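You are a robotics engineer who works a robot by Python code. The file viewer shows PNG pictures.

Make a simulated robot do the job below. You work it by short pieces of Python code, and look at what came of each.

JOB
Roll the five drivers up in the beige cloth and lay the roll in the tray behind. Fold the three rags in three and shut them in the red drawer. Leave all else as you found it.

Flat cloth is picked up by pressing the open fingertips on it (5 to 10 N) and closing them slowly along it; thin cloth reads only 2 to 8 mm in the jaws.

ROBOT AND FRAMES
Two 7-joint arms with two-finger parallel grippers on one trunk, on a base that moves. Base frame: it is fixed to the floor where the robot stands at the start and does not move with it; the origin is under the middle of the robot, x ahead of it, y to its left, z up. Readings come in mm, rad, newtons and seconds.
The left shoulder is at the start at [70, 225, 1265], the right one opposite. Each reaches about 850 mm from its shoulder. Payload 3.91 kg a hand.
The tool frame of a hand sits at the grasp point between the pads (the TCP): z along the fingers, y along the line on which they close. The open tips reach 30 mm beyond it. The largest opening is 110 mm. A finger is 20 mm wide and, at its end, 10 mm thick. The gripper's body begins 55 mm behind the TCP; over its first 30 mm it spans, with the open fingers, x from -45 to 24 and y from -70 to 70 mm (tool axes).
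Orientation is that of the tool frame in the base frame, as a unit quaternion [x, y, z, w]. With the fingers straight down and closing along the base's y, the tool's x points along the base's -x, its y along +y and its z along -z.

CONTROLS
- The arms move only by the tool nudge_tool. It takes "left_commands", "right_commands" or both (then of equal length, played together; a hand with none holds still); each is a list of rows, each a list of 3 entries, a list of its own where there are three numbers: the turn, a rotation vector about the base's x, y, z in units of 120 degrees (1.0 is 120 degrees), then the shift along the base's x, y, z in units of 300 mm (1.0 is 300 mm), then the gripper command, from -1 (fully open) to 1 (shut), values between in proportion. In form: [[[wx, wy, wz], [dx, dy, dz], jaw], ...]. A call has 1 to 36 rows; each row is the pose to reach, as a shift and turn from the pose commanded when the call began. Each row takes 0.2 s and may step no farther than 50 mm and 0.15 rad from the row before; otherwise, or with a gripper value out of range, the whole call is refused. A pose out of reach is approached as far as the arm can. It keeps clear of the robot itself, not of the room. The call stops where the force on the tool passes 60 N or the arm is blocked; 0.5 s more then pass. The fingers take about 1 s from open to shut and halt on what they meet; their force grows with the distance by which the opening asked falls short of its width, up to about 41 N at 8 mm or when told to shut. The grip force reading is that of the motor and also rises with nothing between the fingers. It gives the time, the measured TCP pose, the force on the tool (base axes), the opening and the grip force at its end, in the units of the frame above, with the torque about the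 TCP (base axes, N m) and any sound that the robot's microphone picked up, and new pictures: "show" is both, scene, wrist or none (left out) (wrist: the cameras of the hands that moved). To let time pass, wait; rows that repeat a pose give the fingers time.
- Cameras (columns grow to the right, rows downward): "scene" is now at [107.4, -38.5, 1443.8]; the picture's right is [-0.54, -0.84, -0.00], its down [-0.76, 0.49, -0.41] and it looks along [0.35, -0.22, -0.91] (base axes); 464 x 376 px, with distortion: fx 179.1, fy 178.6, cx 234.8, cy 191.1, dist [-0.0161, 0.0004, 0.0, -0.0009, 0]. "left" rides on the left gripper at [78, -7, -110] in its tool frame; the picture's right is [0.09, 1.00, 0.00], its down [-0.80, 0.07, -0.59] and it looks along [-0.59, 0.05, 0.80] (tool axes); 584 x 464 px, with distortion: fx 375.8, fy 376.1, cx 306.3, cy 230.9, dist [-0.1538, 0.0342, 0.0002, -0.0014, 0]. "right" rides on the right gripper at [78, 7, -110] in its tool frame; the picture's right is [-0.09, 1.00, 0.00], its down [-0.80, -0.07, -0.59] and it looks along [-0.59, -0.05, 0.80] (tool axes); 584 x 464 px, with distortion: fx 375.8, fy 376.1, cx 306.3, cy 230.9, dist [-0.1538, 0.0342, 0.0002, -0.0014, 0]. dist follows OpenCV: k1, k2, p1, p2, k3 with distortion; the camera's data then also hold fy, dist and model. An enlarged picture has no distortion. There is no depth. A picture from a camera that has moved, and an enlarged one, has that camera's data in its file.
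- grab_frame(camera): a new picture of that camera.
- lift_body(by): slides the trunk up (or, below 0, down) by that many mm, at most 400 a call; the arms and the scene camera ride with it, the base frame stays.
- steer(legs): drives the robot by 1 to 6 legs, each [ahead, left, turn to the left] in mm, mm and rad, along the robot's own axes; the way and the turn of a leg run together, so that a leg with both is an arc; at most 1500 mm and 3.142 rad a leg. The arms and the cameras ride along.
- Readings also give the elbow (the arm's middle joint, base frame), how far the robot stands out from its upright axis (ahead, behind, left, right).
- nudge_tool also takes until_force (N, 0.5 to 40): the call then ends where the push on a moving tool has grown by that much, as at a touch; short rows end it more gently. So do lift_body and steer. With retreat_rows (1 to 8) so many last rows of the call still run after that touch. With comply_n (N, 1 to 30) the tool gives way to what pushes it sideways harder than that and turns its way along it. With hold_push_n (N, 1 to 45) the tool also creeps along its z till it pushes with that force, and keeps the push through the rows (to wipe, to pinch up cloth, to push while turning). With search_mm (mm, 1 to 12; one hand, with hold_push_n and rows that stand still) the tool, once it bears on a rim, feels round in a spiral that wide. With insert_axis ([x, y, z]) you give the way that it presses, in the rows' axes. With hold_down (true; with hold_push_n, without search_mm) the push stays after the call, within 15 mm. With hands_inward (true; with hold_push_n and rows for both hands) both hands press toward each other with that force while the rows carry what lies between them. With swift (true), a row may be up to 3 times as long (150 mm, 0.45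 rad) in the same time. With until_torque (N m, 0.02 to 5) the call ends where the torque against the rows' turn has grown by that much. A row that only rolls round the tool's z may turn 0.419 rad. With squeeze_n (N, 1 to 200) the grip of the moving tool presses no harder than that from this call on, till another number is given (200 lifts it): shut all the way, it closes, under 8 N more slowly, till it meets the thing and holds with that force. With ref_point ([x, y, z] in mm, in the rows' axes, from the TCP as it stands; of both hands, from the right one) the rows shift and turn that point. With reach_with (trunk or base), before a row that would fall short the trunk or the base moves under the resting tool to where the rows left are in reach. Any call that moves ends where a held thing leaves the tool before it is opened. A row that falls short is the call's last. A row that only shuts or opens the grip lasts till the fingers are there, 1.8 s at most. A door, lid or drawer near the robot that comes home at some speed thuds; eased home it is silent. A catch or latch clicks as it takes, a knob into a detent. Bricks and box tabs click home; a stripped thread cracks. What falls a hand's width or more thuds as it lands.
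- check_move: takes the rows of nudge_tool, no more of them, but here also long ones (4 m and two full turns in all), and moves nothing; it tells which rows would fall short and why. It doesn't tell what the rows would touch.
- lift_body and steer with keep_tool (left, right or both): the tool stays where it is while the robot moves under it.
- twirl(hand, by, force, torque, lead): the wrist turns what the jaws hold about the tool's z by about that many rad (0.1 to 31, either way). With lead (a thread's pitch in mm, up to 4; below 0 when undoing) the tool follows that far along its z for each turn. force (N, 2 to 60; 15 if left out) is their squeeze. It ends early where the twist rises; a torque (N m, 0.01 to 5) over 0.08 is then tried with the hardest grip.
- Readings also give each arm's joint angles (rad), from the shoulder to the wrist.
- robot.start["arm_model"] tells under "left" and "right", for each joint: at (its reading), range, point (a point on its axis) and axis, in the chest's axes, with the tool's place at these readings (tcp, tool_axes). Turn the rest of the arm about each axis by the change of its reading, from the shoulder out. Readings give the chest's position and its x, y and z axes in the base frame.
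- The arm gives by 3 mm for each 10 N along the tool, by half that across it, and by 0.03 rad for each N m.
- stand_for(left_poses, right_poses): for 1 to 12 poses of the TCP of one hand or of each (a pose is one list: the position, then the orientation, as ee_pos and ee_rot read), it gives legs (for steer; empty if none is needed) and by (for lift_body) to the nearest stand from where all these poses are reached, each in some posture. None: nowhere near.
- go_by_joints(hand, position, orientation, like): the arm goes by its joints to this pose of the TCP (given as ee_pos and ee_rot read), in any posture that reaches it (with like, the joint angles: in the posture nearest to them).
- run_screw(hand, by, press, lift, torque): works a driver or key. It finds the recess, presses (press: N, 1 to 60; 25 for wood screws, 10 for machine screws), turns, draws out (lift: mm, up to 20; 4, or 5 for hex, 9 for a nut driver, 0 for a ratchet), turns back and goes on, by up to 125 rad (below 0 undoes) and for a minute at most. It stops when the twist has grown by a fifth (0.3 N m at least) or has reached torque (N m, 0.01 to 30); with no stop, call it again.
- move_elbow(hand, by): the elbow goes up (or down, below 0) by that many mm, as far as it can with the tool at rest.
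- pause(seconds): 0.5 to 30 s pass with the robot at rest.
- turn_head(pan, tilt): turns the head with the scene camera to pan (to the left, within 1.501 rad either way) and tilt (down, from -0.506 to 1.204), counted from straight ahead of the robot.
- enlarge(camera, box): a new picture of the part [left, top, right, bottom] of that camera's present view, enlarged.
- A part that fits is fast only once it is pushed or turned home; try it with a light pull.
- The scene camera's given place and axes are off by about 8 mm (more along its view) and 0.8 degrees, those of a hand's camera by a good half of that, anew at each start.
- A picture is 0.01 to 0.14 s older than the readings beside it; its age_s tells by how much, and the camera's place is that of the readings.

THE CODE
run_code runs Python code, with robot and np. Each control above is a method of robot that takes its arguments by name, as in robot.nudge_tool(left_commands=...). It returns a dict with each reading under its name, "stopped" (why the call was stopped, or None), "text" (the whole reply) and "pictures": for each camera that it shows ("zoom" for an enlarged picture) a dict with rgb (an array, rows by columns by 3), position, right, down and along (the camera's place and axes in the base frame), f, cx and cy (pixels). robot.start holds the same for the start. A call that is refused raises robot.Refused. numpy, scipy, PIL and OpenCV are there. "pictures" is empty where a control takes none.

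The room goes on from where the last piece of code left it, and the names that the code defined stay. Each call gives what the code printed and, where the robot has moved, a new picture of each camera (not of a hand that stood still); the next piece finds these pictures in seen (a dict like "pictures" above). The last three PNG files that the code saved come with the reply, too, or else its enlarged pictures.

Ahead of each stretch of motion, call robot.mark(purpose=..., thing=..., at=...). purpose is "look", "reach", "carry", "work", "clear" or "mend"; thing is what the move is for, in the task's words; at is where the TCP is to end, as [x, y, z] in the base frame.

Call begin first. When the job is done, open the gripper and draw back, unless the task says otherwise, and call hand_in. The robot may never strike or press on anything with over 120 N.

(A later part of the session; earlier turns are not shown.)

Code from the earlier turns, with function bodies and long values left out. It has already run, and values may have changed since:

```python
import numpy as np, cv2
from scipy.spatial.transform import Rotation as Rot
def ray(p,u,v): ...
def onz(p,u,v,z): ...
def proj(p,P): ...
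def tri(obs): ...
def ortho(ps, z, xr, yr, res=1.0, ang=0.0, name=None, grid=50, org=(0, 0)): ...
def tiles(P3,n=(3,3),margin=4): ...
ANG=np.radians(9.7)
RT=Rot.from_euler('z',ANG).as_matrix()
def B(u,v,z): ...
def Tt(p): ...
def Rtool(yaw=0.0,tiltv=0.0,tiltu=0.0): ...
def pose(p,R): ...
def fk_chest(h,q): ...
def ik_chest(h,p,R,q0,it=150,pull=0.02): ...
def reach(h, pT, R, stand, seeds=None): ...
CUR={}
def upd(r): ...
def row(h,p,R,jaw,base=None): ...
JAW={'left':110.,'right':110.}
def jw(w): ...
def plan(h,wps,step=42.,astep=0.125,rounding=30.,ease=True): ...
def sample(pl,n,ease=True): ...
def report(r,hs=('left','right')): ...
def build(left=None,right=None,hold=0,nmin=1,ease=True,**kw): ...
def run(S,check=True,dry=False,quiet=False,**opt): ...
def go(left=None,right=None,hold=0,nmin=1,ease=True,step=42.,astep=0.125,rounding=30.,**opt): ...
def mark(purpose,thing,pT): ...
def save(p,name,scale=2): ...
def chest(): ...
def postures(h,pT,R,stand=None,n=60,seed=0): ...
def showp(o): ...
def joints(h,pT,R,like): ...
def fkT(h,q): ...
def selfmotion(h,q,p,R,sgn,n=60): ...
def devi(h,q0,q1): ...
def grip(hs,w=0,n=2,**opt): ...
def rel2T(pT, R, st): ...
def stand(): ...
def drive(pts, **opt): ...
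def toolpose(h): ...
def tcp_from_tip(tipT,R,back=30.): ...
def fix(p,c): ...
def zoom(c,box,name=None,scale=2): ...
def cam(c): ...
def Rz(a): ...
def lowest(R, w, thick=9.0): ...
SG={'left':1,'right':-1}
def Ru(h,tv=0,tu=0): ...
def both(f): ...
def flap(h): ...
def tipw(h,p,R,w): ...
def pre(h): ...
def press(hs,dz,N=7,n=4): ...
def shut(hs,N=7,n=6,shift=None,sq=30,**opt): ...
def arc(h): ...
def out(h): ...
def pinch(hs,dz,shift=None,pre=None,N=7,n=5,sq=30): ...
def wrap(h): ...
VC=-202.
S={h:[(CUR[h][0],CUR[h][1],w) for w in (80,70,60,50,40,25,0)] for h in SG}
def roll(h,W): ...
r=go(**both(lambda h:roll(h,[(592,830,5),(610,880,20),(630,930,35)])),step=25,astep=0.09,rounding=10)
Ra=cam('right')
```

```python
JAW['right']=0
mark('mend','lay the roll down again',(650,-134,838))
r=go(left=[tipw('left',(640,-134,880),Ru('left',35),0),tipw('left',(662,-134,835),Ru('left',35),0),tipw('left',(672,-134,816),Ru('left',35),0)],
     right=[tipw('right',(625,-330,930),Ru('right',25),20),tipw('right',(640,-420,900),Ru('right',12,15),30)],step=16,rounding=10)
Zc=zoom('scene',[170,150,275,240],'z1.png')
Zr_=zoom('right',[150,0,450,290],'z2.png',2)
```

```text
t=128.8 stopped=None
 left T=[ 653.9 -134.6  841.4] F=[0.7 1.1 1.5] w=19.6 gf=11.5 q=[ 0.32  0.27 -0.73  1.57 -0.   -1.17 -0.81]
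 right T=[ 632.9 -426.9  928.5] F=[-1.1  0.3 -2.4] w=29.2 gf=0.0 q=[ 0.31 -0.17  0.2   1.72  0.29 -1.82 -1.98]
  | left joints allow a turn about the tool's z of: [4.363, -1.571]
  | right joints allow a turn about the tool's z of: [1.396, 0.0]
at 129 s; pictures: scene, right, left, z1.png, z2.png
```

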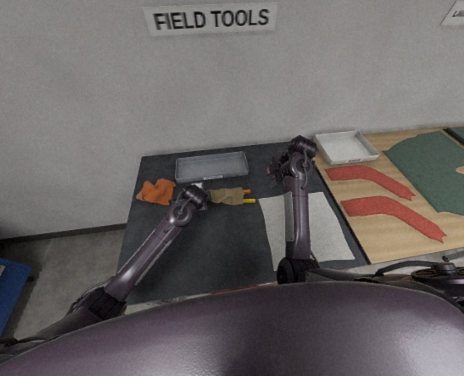

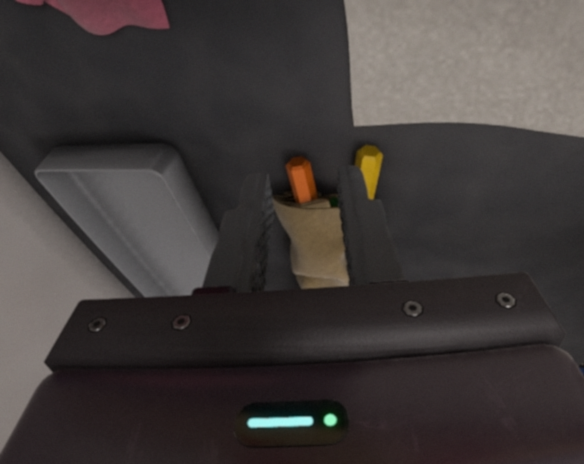

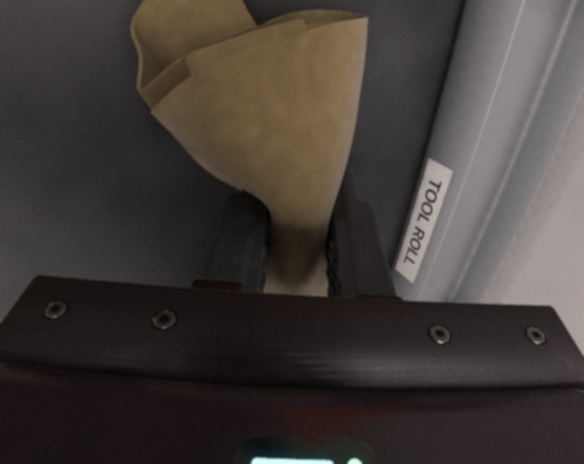

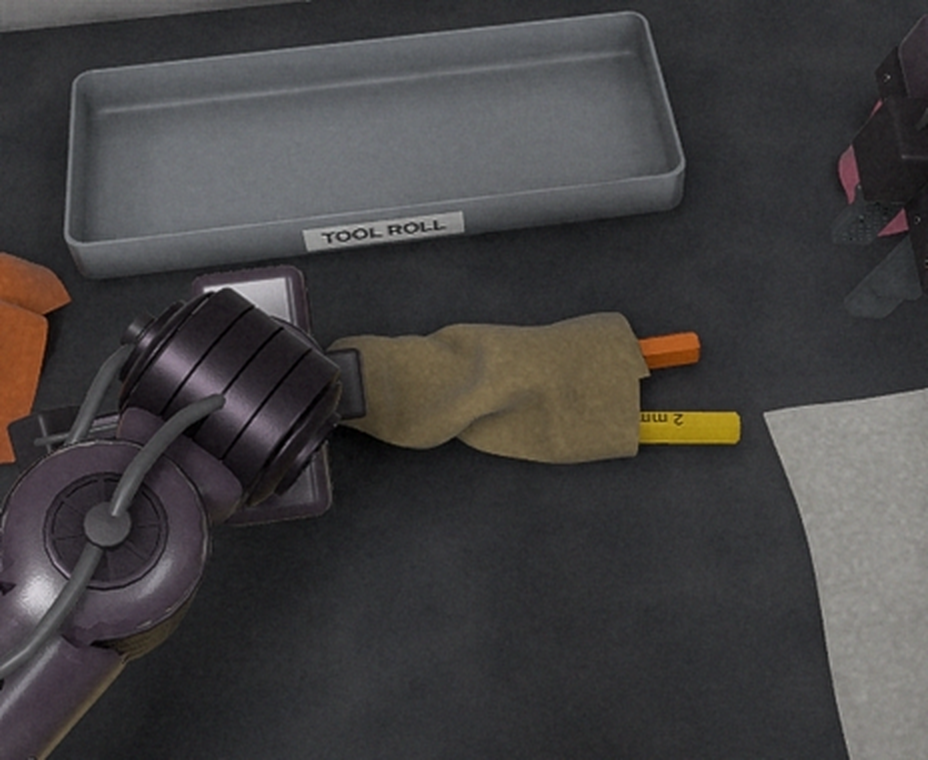

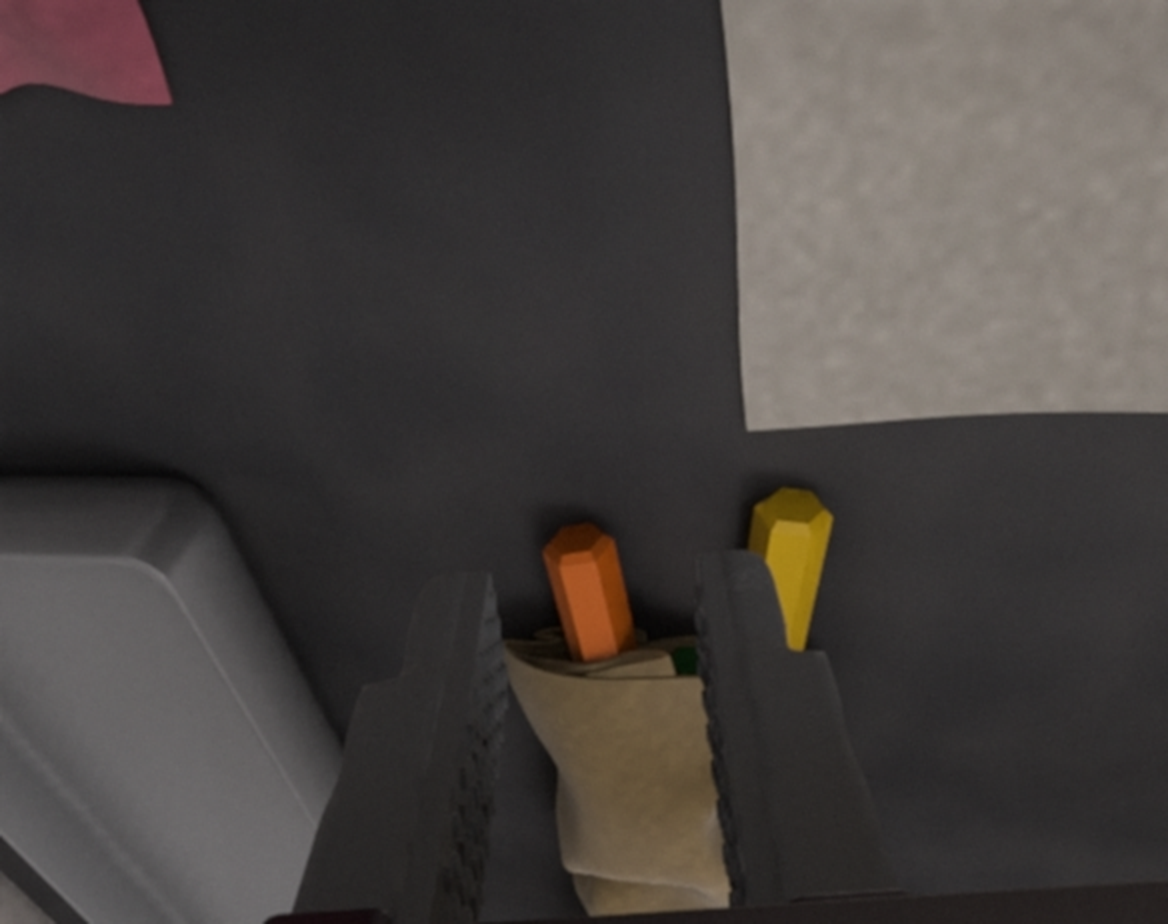

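```python
mark('mend','let go of the loose roll',(620,-60,915))
r=go(left=[tipw('left',(672,-134,821),Ru('left',35),46)],nmin=3,ease=False,quiet=True,squeeze_n=200)
r=go(left=[tipw('left',(650,-130,855),Ru('left',30),46),tipw('left',(625,-20,895),Ru('left',15,15),38)],step=30)
Zc=zoom('scene',[165,165,270,235],'z1.png')
Zl_=zoom('left',[100,0,500,290],'z2.png',2)
ortho([Zc],808,(520,800),(-400,20),0.4,ang=ANG,name='top.png',grid=20);
```

```text
t=132.9 stopped=None
 left T=[617.1 -13.3 923.5] F=[-0.  -1.2 -0.2] w=39.6 gf=0.0 q=[ 0.22 -0.16  0.04  1.79  0.53 -1.76 -2.07]
  | left joints allow a turn about the tool's z of: [0.0, -1.396]
at 133 s; pictures: scene, left, z1.png, z2.png, top.png
```

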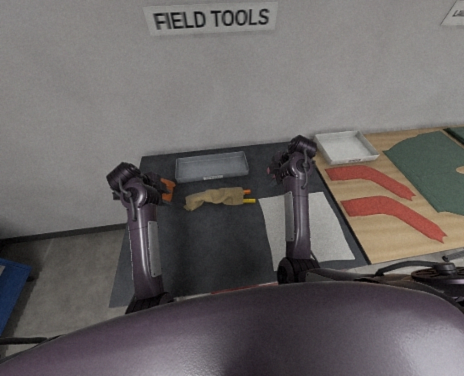

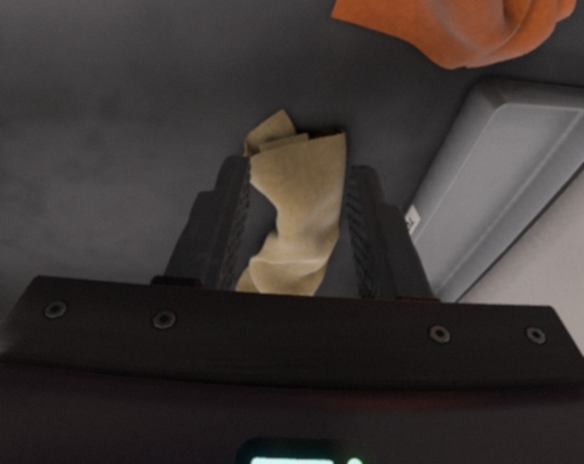

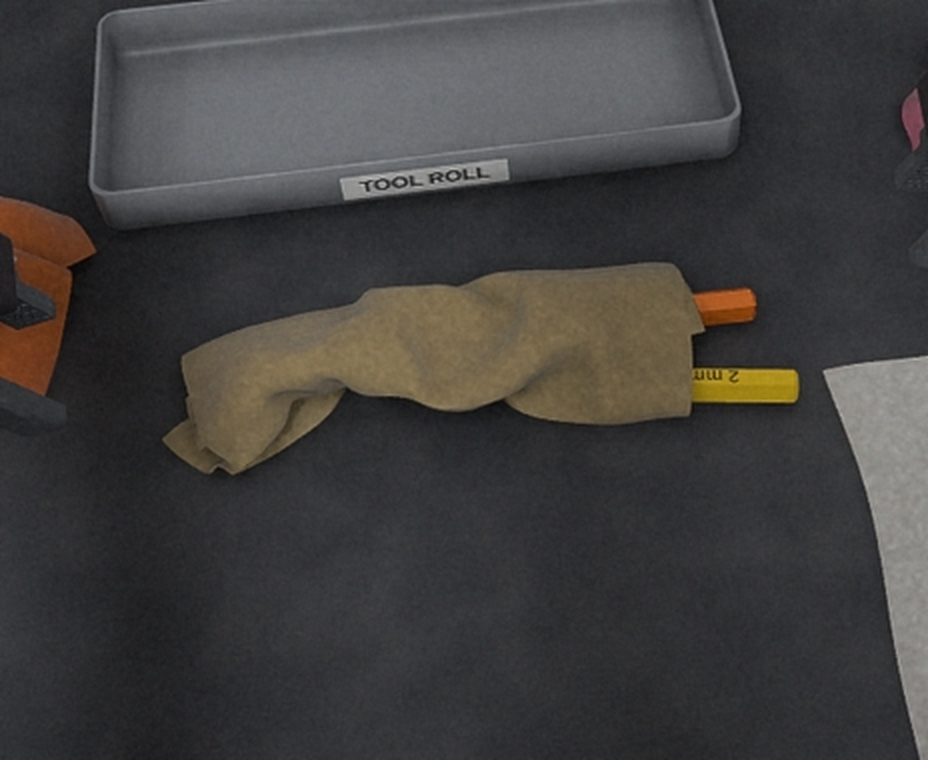

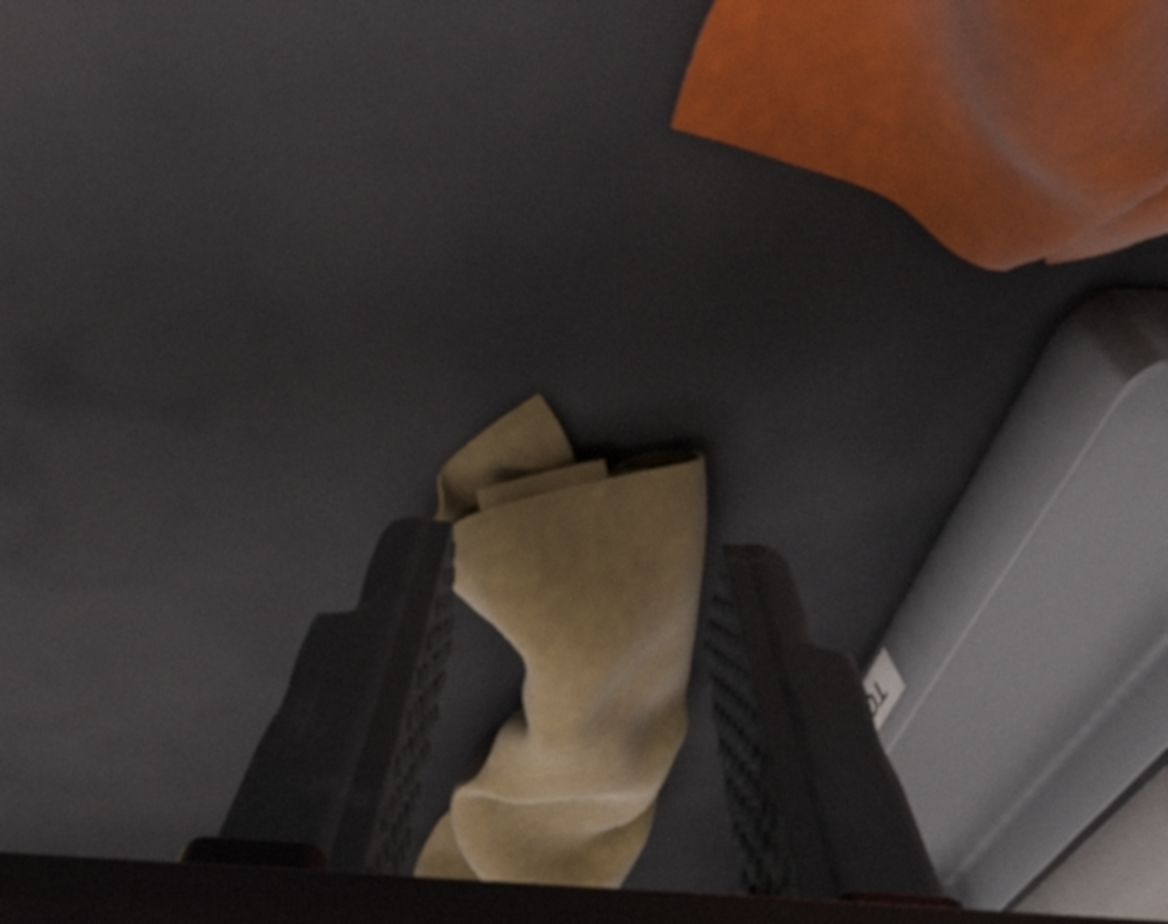

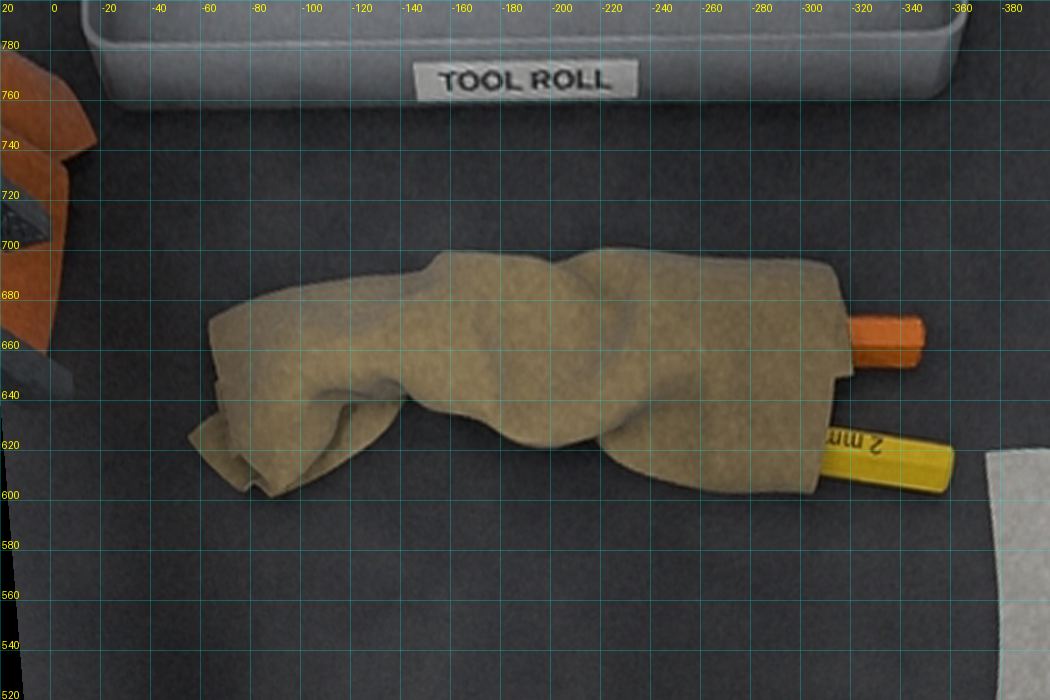

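```python
La=cam('left')
for u,v in((540,395),(438,475),(574,461),(478,490),(605,462),(452,522),(700,455)): print(Tt(onz(Zl_,u/2,v/2,802)))
mark('mend','the outer corner of the beige cloth',(620,-55,865))
r=go(left=[tipw('left',(618,-52,835),Ru('left',0),50)],step=30)
La=cam('left');Zl_=zoom('left',[150,60,450,290],'z2.png',2)
ortho([La],802,(560,700),(-140,0),0.15,ang=ANG,name='top2.png',grid=10);
```

```text
[638.9 -49.6 802. ]
[614.7 -73.  802. ]
[650.1 -69.5 802. ]
[625.3 -78.1 802. ]
[658.6 -70.  802. ]
[618.9 -88.7 802. ]
[685.1 -68.4 802. ]
t=134.0 stopped=None
 left T=[617.9 -52.2 865. ] F=[0.7 1.3 0.2] w=48.4 gf=0.1 q=[ 0.35  0.02 -0.33  1.48  0.5  -1.83 -1.76]
  | left joints allow a turn about the tool's z of: [2.094, -1.047]
at 134 s; pictures: scene, left, z2.png, top2.png
```

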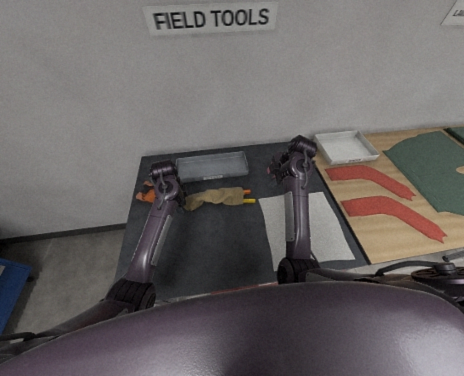

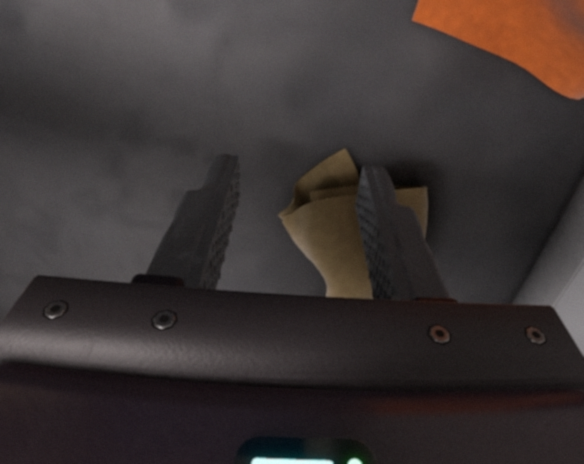

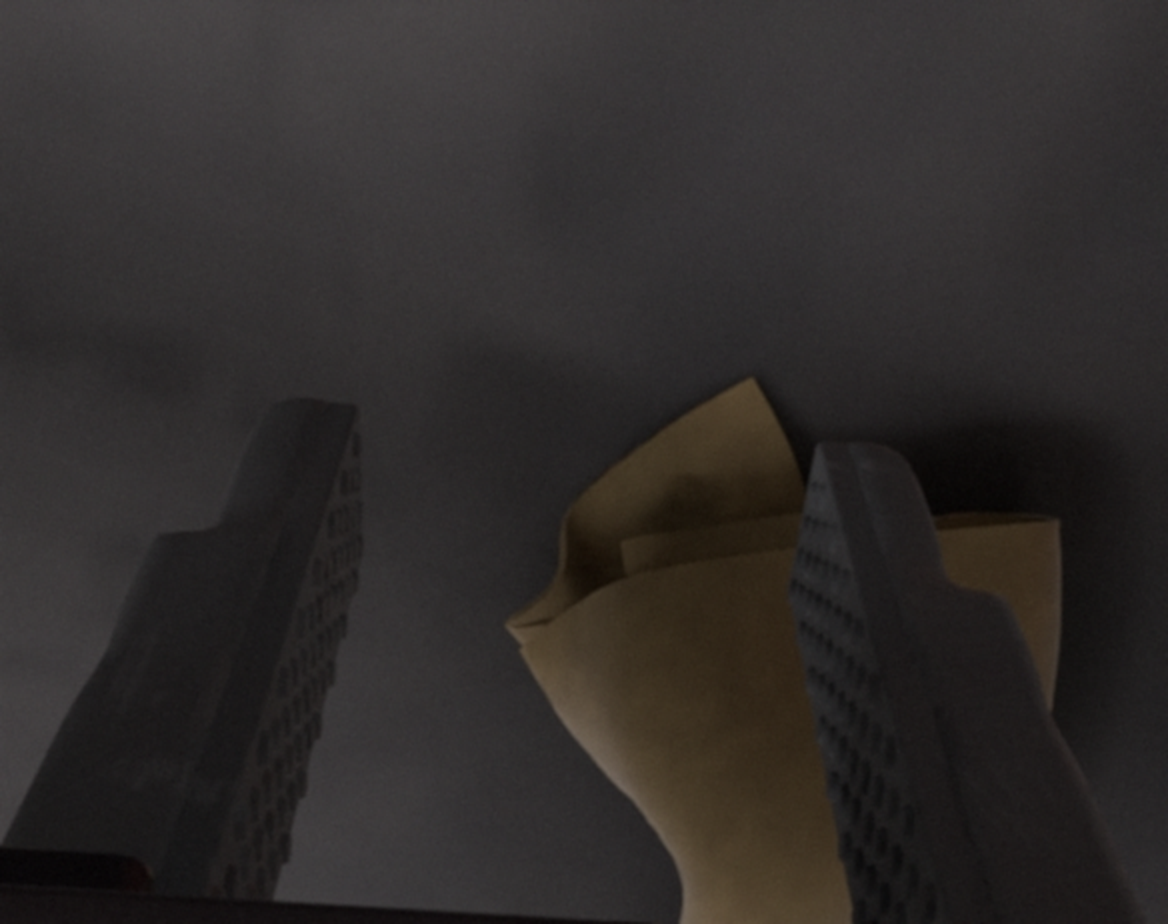

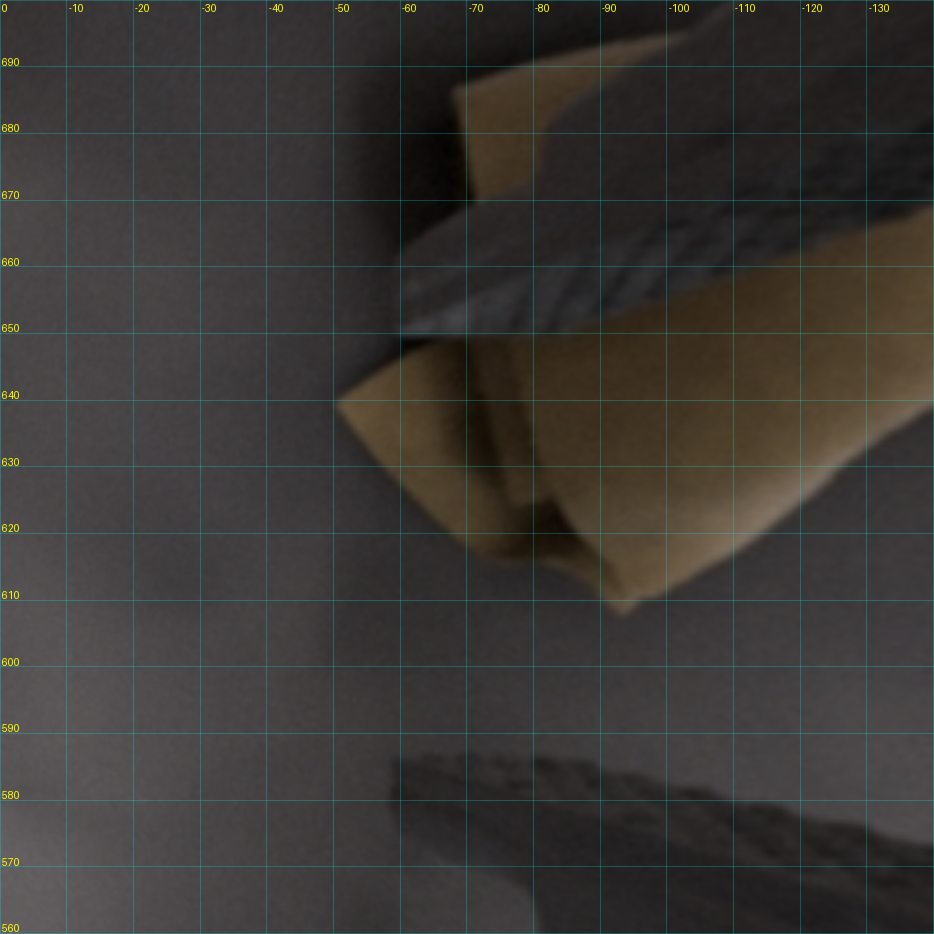

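```python
Rc_=Rz(12)@Ru('left',0)
r=go(left=[tipw('left',(633,-57,815),Rc_,46),tipw('left',(634,-59.5,808),Rc_,46)],step=15,quiet=True)
Zl_=zoom('left',[150,60,450,290],'z1.png',1)
r=pinch(['left'],7,N=6,n=6,sq=35)
Zl_=zoom('left',[150,60,450,290],'z2.png',2)
```

```text
t=139.7 stopped=None
 left T=[633.7 -60.3 830.1] F=[-1.5 -1.5  5.4] w=2.0 gf=40.9 q=[ 0.39 -0.04 -0.3   1.3   0.56 -1.71 -1.63]
  | left joints allow a turn about the tool's z of: [2.967, -1.222]
at 140 s; pictures: scene, left, z1.png, z2.png
```

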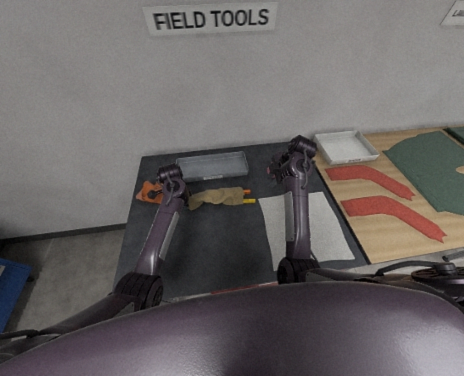

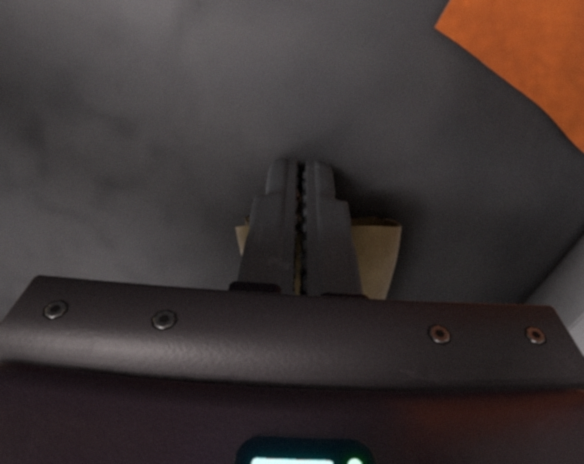

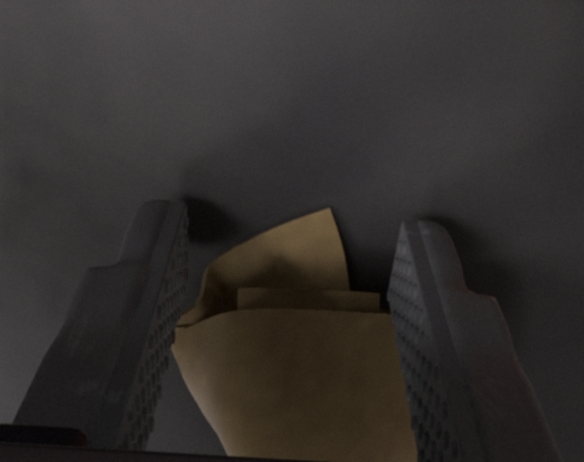

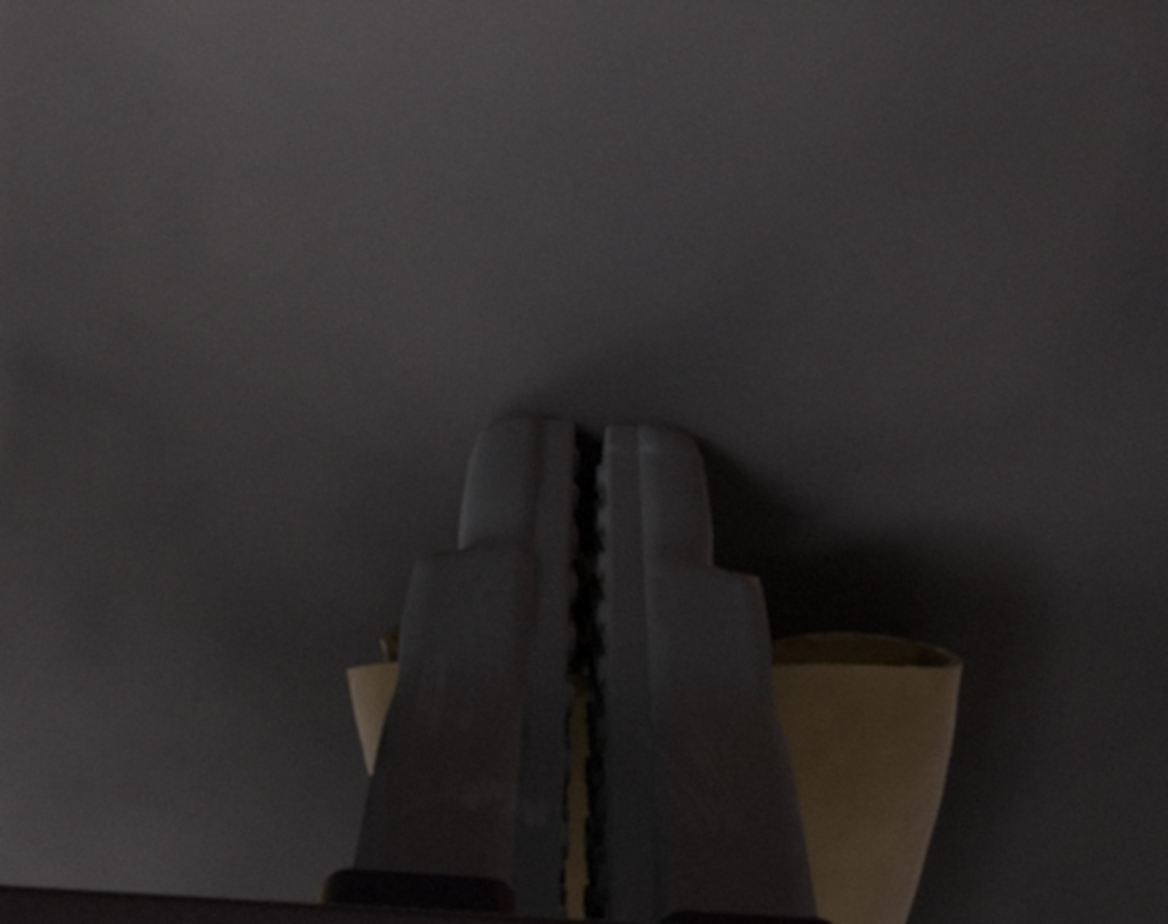

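```python
mark('mend','unroll the beige cloth',(570,-70,980))
r=go(left=[tipw('left',(600,-50,830),Rz(12)@Ru('left',8),0),tipw('left',(565,-55,880),Rz(8)@Ru('left',20),0),tipw('left',(580,-75,955),Ru('left',35),0)],step=22,rounding=15)
Zc=zoom('scene',[155,150,275,245],'z1.png')
```

```text
t=142.3 stopped=None
 left T=[563.  -74.4 978.1] F=[ 0.9 -0.5 -1.4] w=2.0 gf=40.8 q=[ 0.13  0.4  -0.65  2.19  0.6  -1.57 -1.43]
  | left joints allow a turn about the tool's z of: [2.793, -4.887]
at 142 s; pictures: scene, left, z1.png
```

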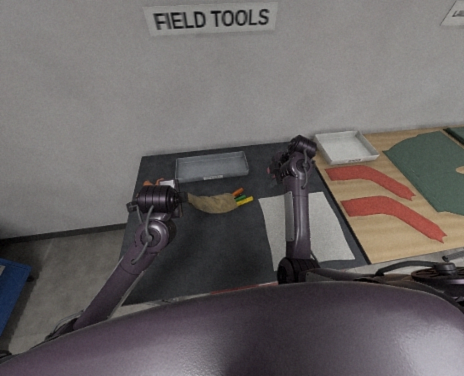

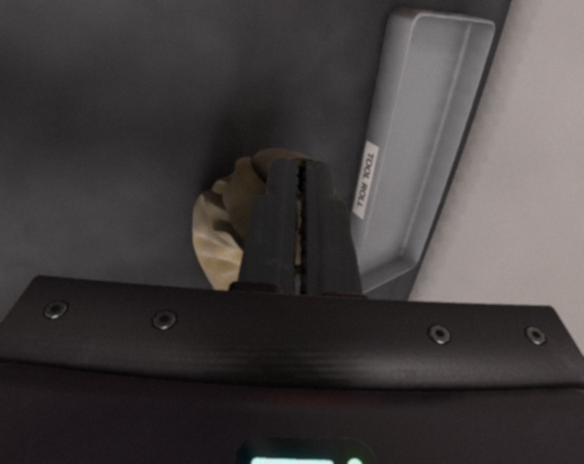

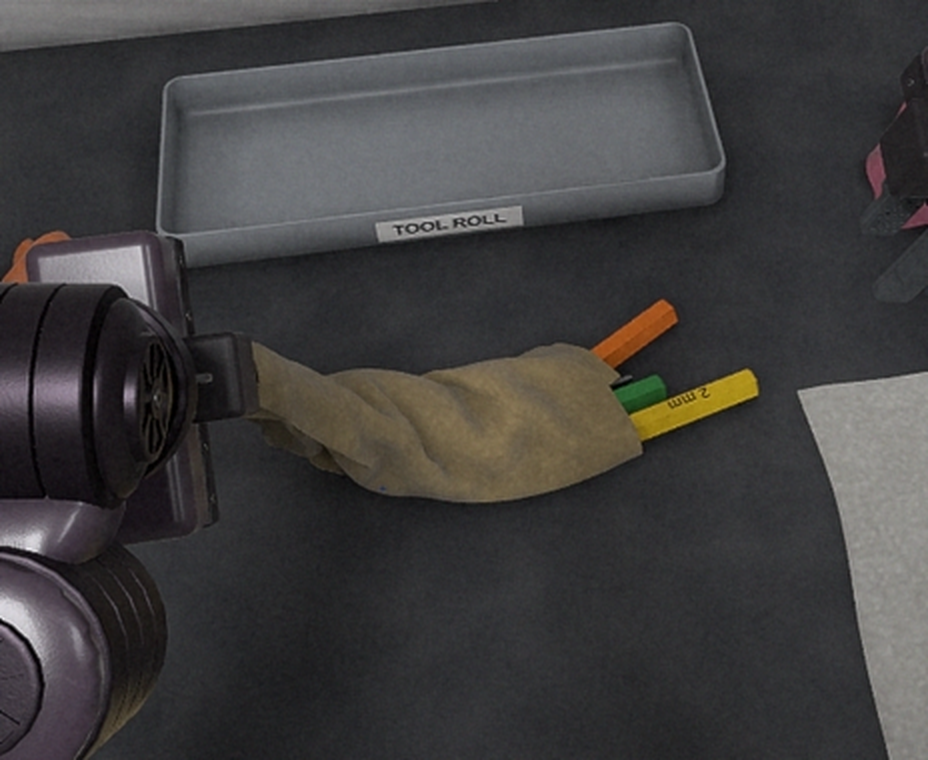

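```python
r=go(left=[tipw('left',(615,-120,1020),Ru('left',45),0),tipw('left',(640,-160,1085),Ru('left',55),0)],step=18,rounding=15)
Zc=zoom('scene',[155,130,275,235],'z1.png')
```

```text
t=145.5 stopped=None
 left T=[ 615.6 -159.2 1100.5] F=[-1.3  1.4 -1. ] w=2.0 gf=41.4 q=[ 0.76  0.47 -1.11  2.12  0.57 -1.61 -0.98]
  | left joints allow a turn about the tool's z of: [3.142, -4.538]
at 146 s; pictures: scene, left, z1.png
```

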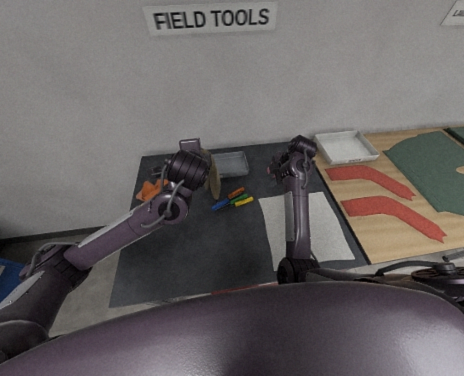

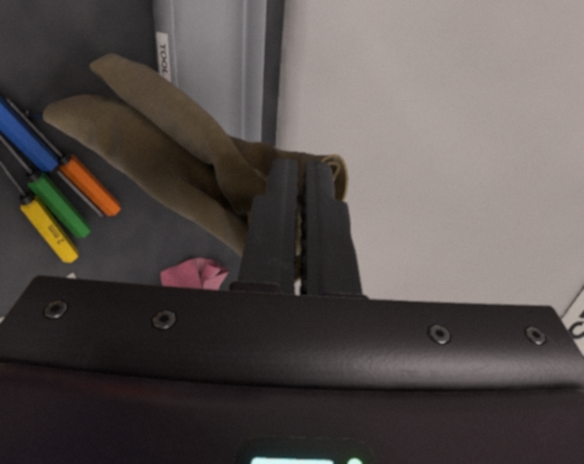

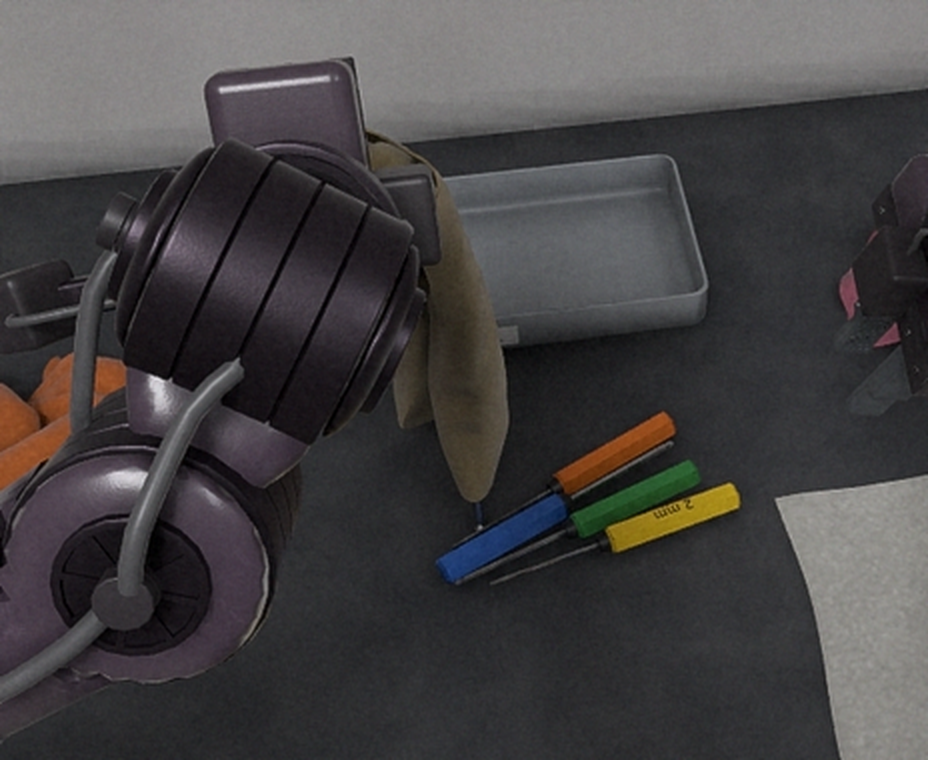

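```python
Ra=cam('right'); save(Ra,'z2.png',1.5)
Zs=zoom('scene',[198,165,238,215],'z1.png')
Zl_=zoom('left',[0,20,300,280],'z3.png',2)
```

```text
at 148 s; pictures: z2.png, z1.png, z3.png
```

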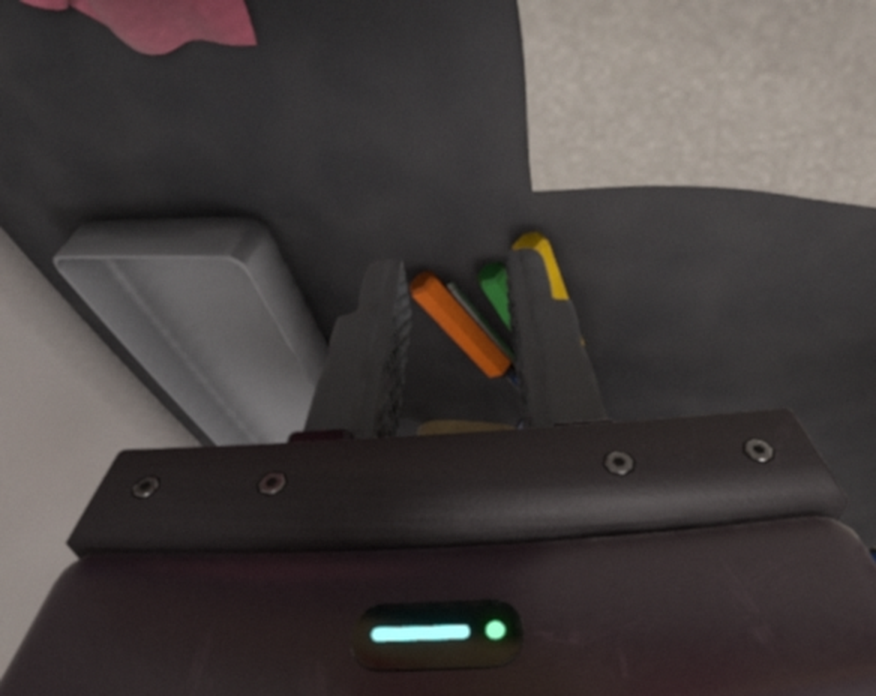

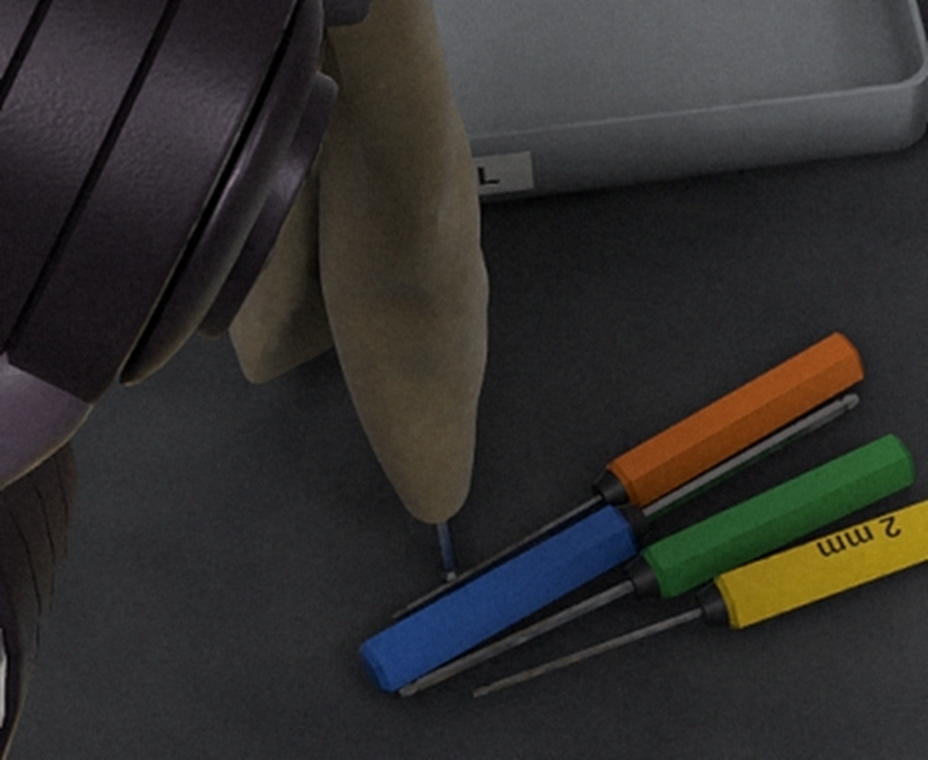

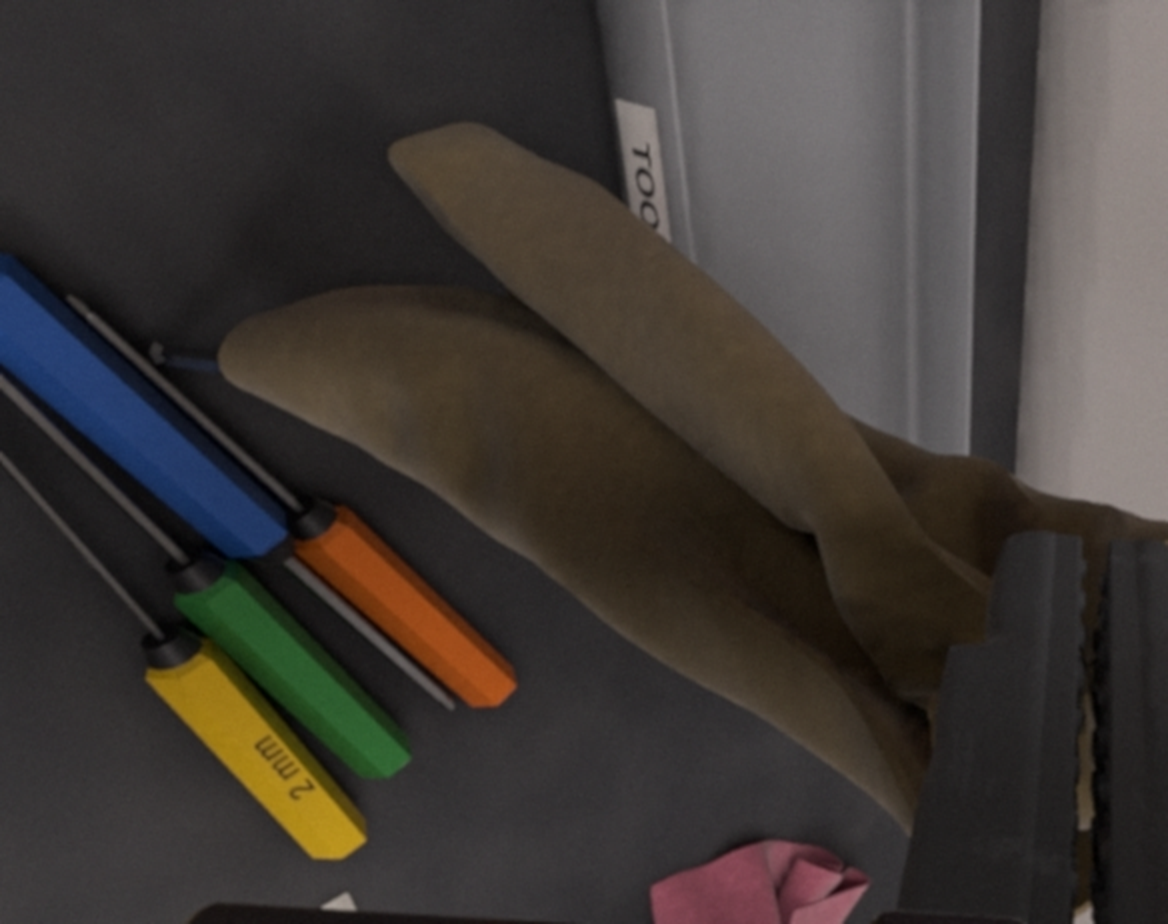

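```python
mark('mend','the purple driver caught in the cloth',(620,-420,940))
W=[tipw('right',(630,-410,925),Ru('right',15,58),40)]
r=go(right=W)
Ra=cam('right'); Zr_=zoom('right',[130,0,480,290],'z2.png',2)
```

```text
CHECK n=8: right hand would fall short: row 5, 6, 7, 8 (row 5: the arm would meet the robot's body; short by 3.0 mm and 0.14 rad; another posture of the arm reaches the last pose; with reach_with the robot looks for a place from which the rows are in reach)
Traceback (most recent call last):
  File "code77", line 4, in <module>
    r=go(right=W)
  File "code10", line 71, in go
    return run(build(left,right,hold,nmin,ease,step=step,astep=astep,rounding=rounding),**opt)
  File "code10", line 54, in run
    raise RuntimeError('not in reach')
RuntimeError: not in reach
at 148 s; pictures: scene
```

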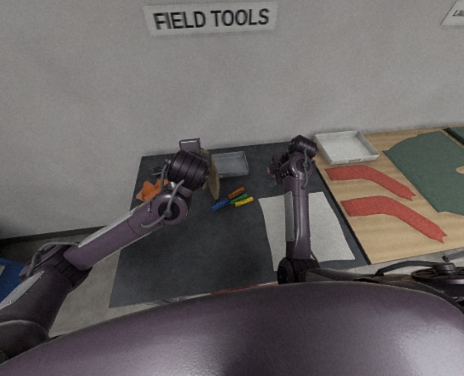

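```python
def Rdir(az,el,roll=0):
    a,e=np.radians(az),np.radians(el)
    z=np.array([np.cos(e)*np.cos(a),np.cos(e)*np.sin(a),np.sin(e)])
    x=np.array([-np.sin(e)*np.cos(a),-np.sin(e)*np.sin(a),np.cos(e)])
    x=Rot.from_rotvec(z*np.radians(roll)).apply(x)
    return RT@np.stack([x,np.cross(z,x),z],1)
print(Rot.from_matrix(Rdir(0,-90,90)@Ru('right').T).magnitude())
for el in(-5,-15):
  for roll in (0,30):
    W=[tipw('right',(560,-420,960),Rdir(35,-35,60),40),tipw('right',(520,-370,1000),Rdir(58,el,roll),40)]
    go(right=W,dry=True)
```

```text
4.451462786850659e-16
CHECK n=23: right hand would fall short: row 5, 6, 7, 8, 9, 10, 11, 12, 13, 14, 15, 16, 17, 18, 19, 20, 21, 22, 23 (row 5: the arm would meet the robot's body; short by 10.0 mm and 0.122 rad; another posture of the arm reaches the last pose; with reach_with the robot looks for a place from which the rows are in reach)
CHECK n=20: right hand would fall short: row 5, 6, 7, 8, 9, 10, 11, 12, 13, 14, 15, 16, 17, 18, 19, 20 (row 5: the arm would meet the robot's body; short by 9.0 mm and 0.122 rad; another posture of the arm reaches the last pose; with reach_with the robot looks for a place from which the rows are in reach)
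CHECK n=23: right hand would fall short: row 5, 6, 7, 8, 9, 10, 11, 12, 13, 14, 15, 16, 17, 18, 19, 20, 21, 22, 23 (row 5: the arm would meet the robot's body; short by 9.0 mm and 0.105 rad; another posture of the arm reaches the last pose; with reach_with the robot looks for a place from which the rows are in reach)
CHECK n=19: right hand would fall short: row 5, 6, 7, 8, 9, 10, 11, 12, 13, 14, 15, 16, 17, 18, 19 (row 5: the arm would meet the robot's body; short by 10.0 mm and 0.122 rad; another posture of the arm reaches the last pose; with reach_with the robot looks for a place from which the rows are in reach)
at 148 s; pictures: scene
```

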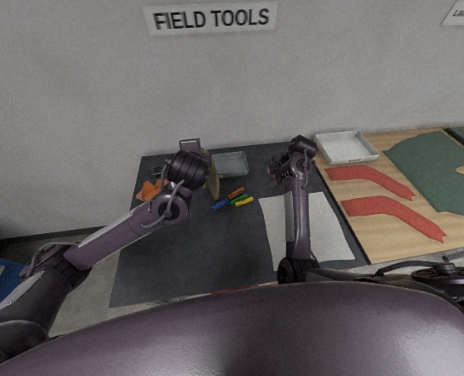

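```python
def chk(**kw):
    S=build(**kw); n=len(next(iter(S.values()))); k=max(1,int(np.ceil(n/36)))
    t=robot.check_move(**{h+'_commands':[row(h,p,R,jw(w)) for p,R,w in S[h][::-1][::k][::-1]] for h in S})['text']
    import re
    return 'ok n=%d'%n if 'every row' in t else 'n=%d '%n+' | '.join(re.findall(r'^(\w+) hand',t,re.M)+re.findall(r'\((row \d+: [^;]*; [^;]*)',t))
for mid in ([tipw('right',(640,-430,950),Rdir(5,-45,85),40)],[tipw('right',(640,-430,960),Rdir(10,-30,60),40)],[tipw('right',(640,-420,960),Rdir(0,-50,60),40),tipw('right',(600,-400,980),Rdir(25,-20,20),40)]):
  for fin in (tipw('right',(520,-370,1000),Rdir(58,-8,0),40),tipw('right',(480,-340,1000),Rdir(45,-8,0),40)):
    print(chk(right=mid+[fin]))
```

```text
n=24 right | row 4: the arm would meet the robot's body; short by 8.0 mm and 0.105 rad
n=23 right | row 4: the arm would meet the robot's body; short by 7.0 mm and 0.105 rad
n=23 right | row 5: the arm would meet the robot's body; short by 5.0 mm and 0.122 rad
n=22 right | row 5: the arm would meet the robot's body; short by 5.0 mm and 0.122 rad
ok n=23
ok n=22
at 148 s; pictures: scene
```

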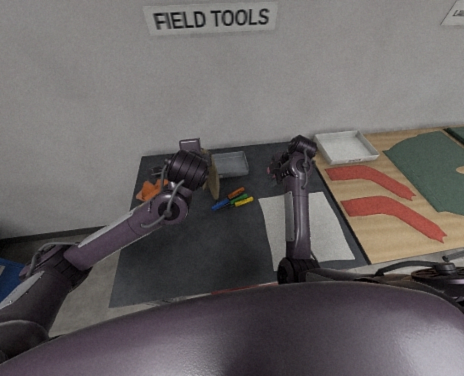

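```python
mark('mend','the purple driver caught in the cloth',(505,-395,1004))
r=go(right=[tipw('right',(640,-420,960),Rdir(0,-50,60),40),tipw('right',(600,-400,980),Rdir(25,-20,20),40),tipw('right',(520,-370,1000),Rdir(58,-8,0),40)],astep=0.14)
Ra=cam('right'); Zr_=zoom('right',[130,0,480,290],'z2.png',2)
```

```text
t=153.7 stopped=None
 right T=[ 504.6 -395.1 1004. ] F=[ 2.3  0.9 -1.3] w=39.2 gf=0.0 q=[-0.6   1.    0.16  2.11 -0.43  0.47 -2.44]
  | right joints allow a turn about the tool's z of: [5.76, -0.698]
at 154 s; pictures: scene, right, z2.png
```

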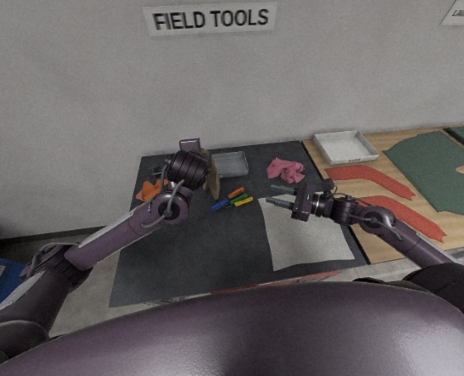

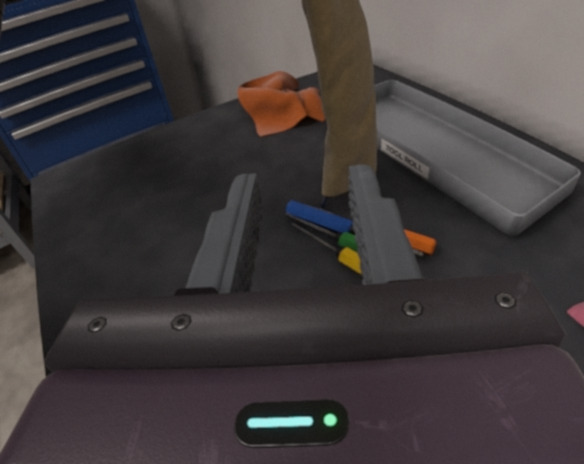

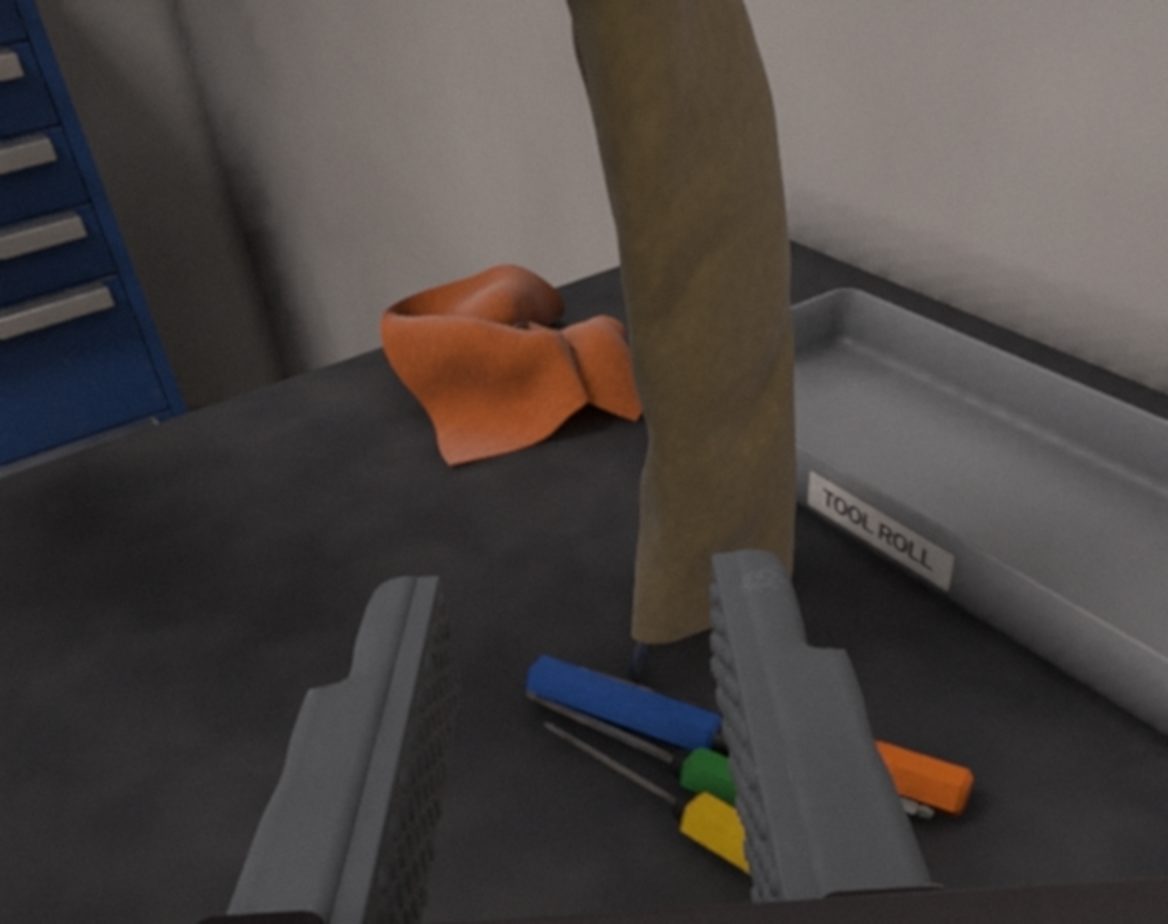

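```python
mark('mend','draw the cloth off the purple driver',(655,-20,1110))
r=go(left=[tipw('left',(665,-90,1075),Ru('left',55),0),tipw('left',(680,-20,1075),Ru('left',55),0)],step=20,rounding=15)
Zc=zoom('scene',[155,130,275,235],'z1.png')
Ra=cam('right'); Zr_=zoom('right',[130,0,480,290],'z2.png',2)
```

```text
t=156.0 stopped=None
 left T=[ 655.4  -20.5 1090.2] F=[-0.2 -2.3 -2.2] w=2.0 gf=40.7 q=[ 0.2   0.16 -0.27  2.15  0.32 -1.36 -1.58]
  | left joints allow a turn about the tool's z of: [3.665, -1.745]
at 157 s; pictures: scene, left, z1.png, z2.png
```

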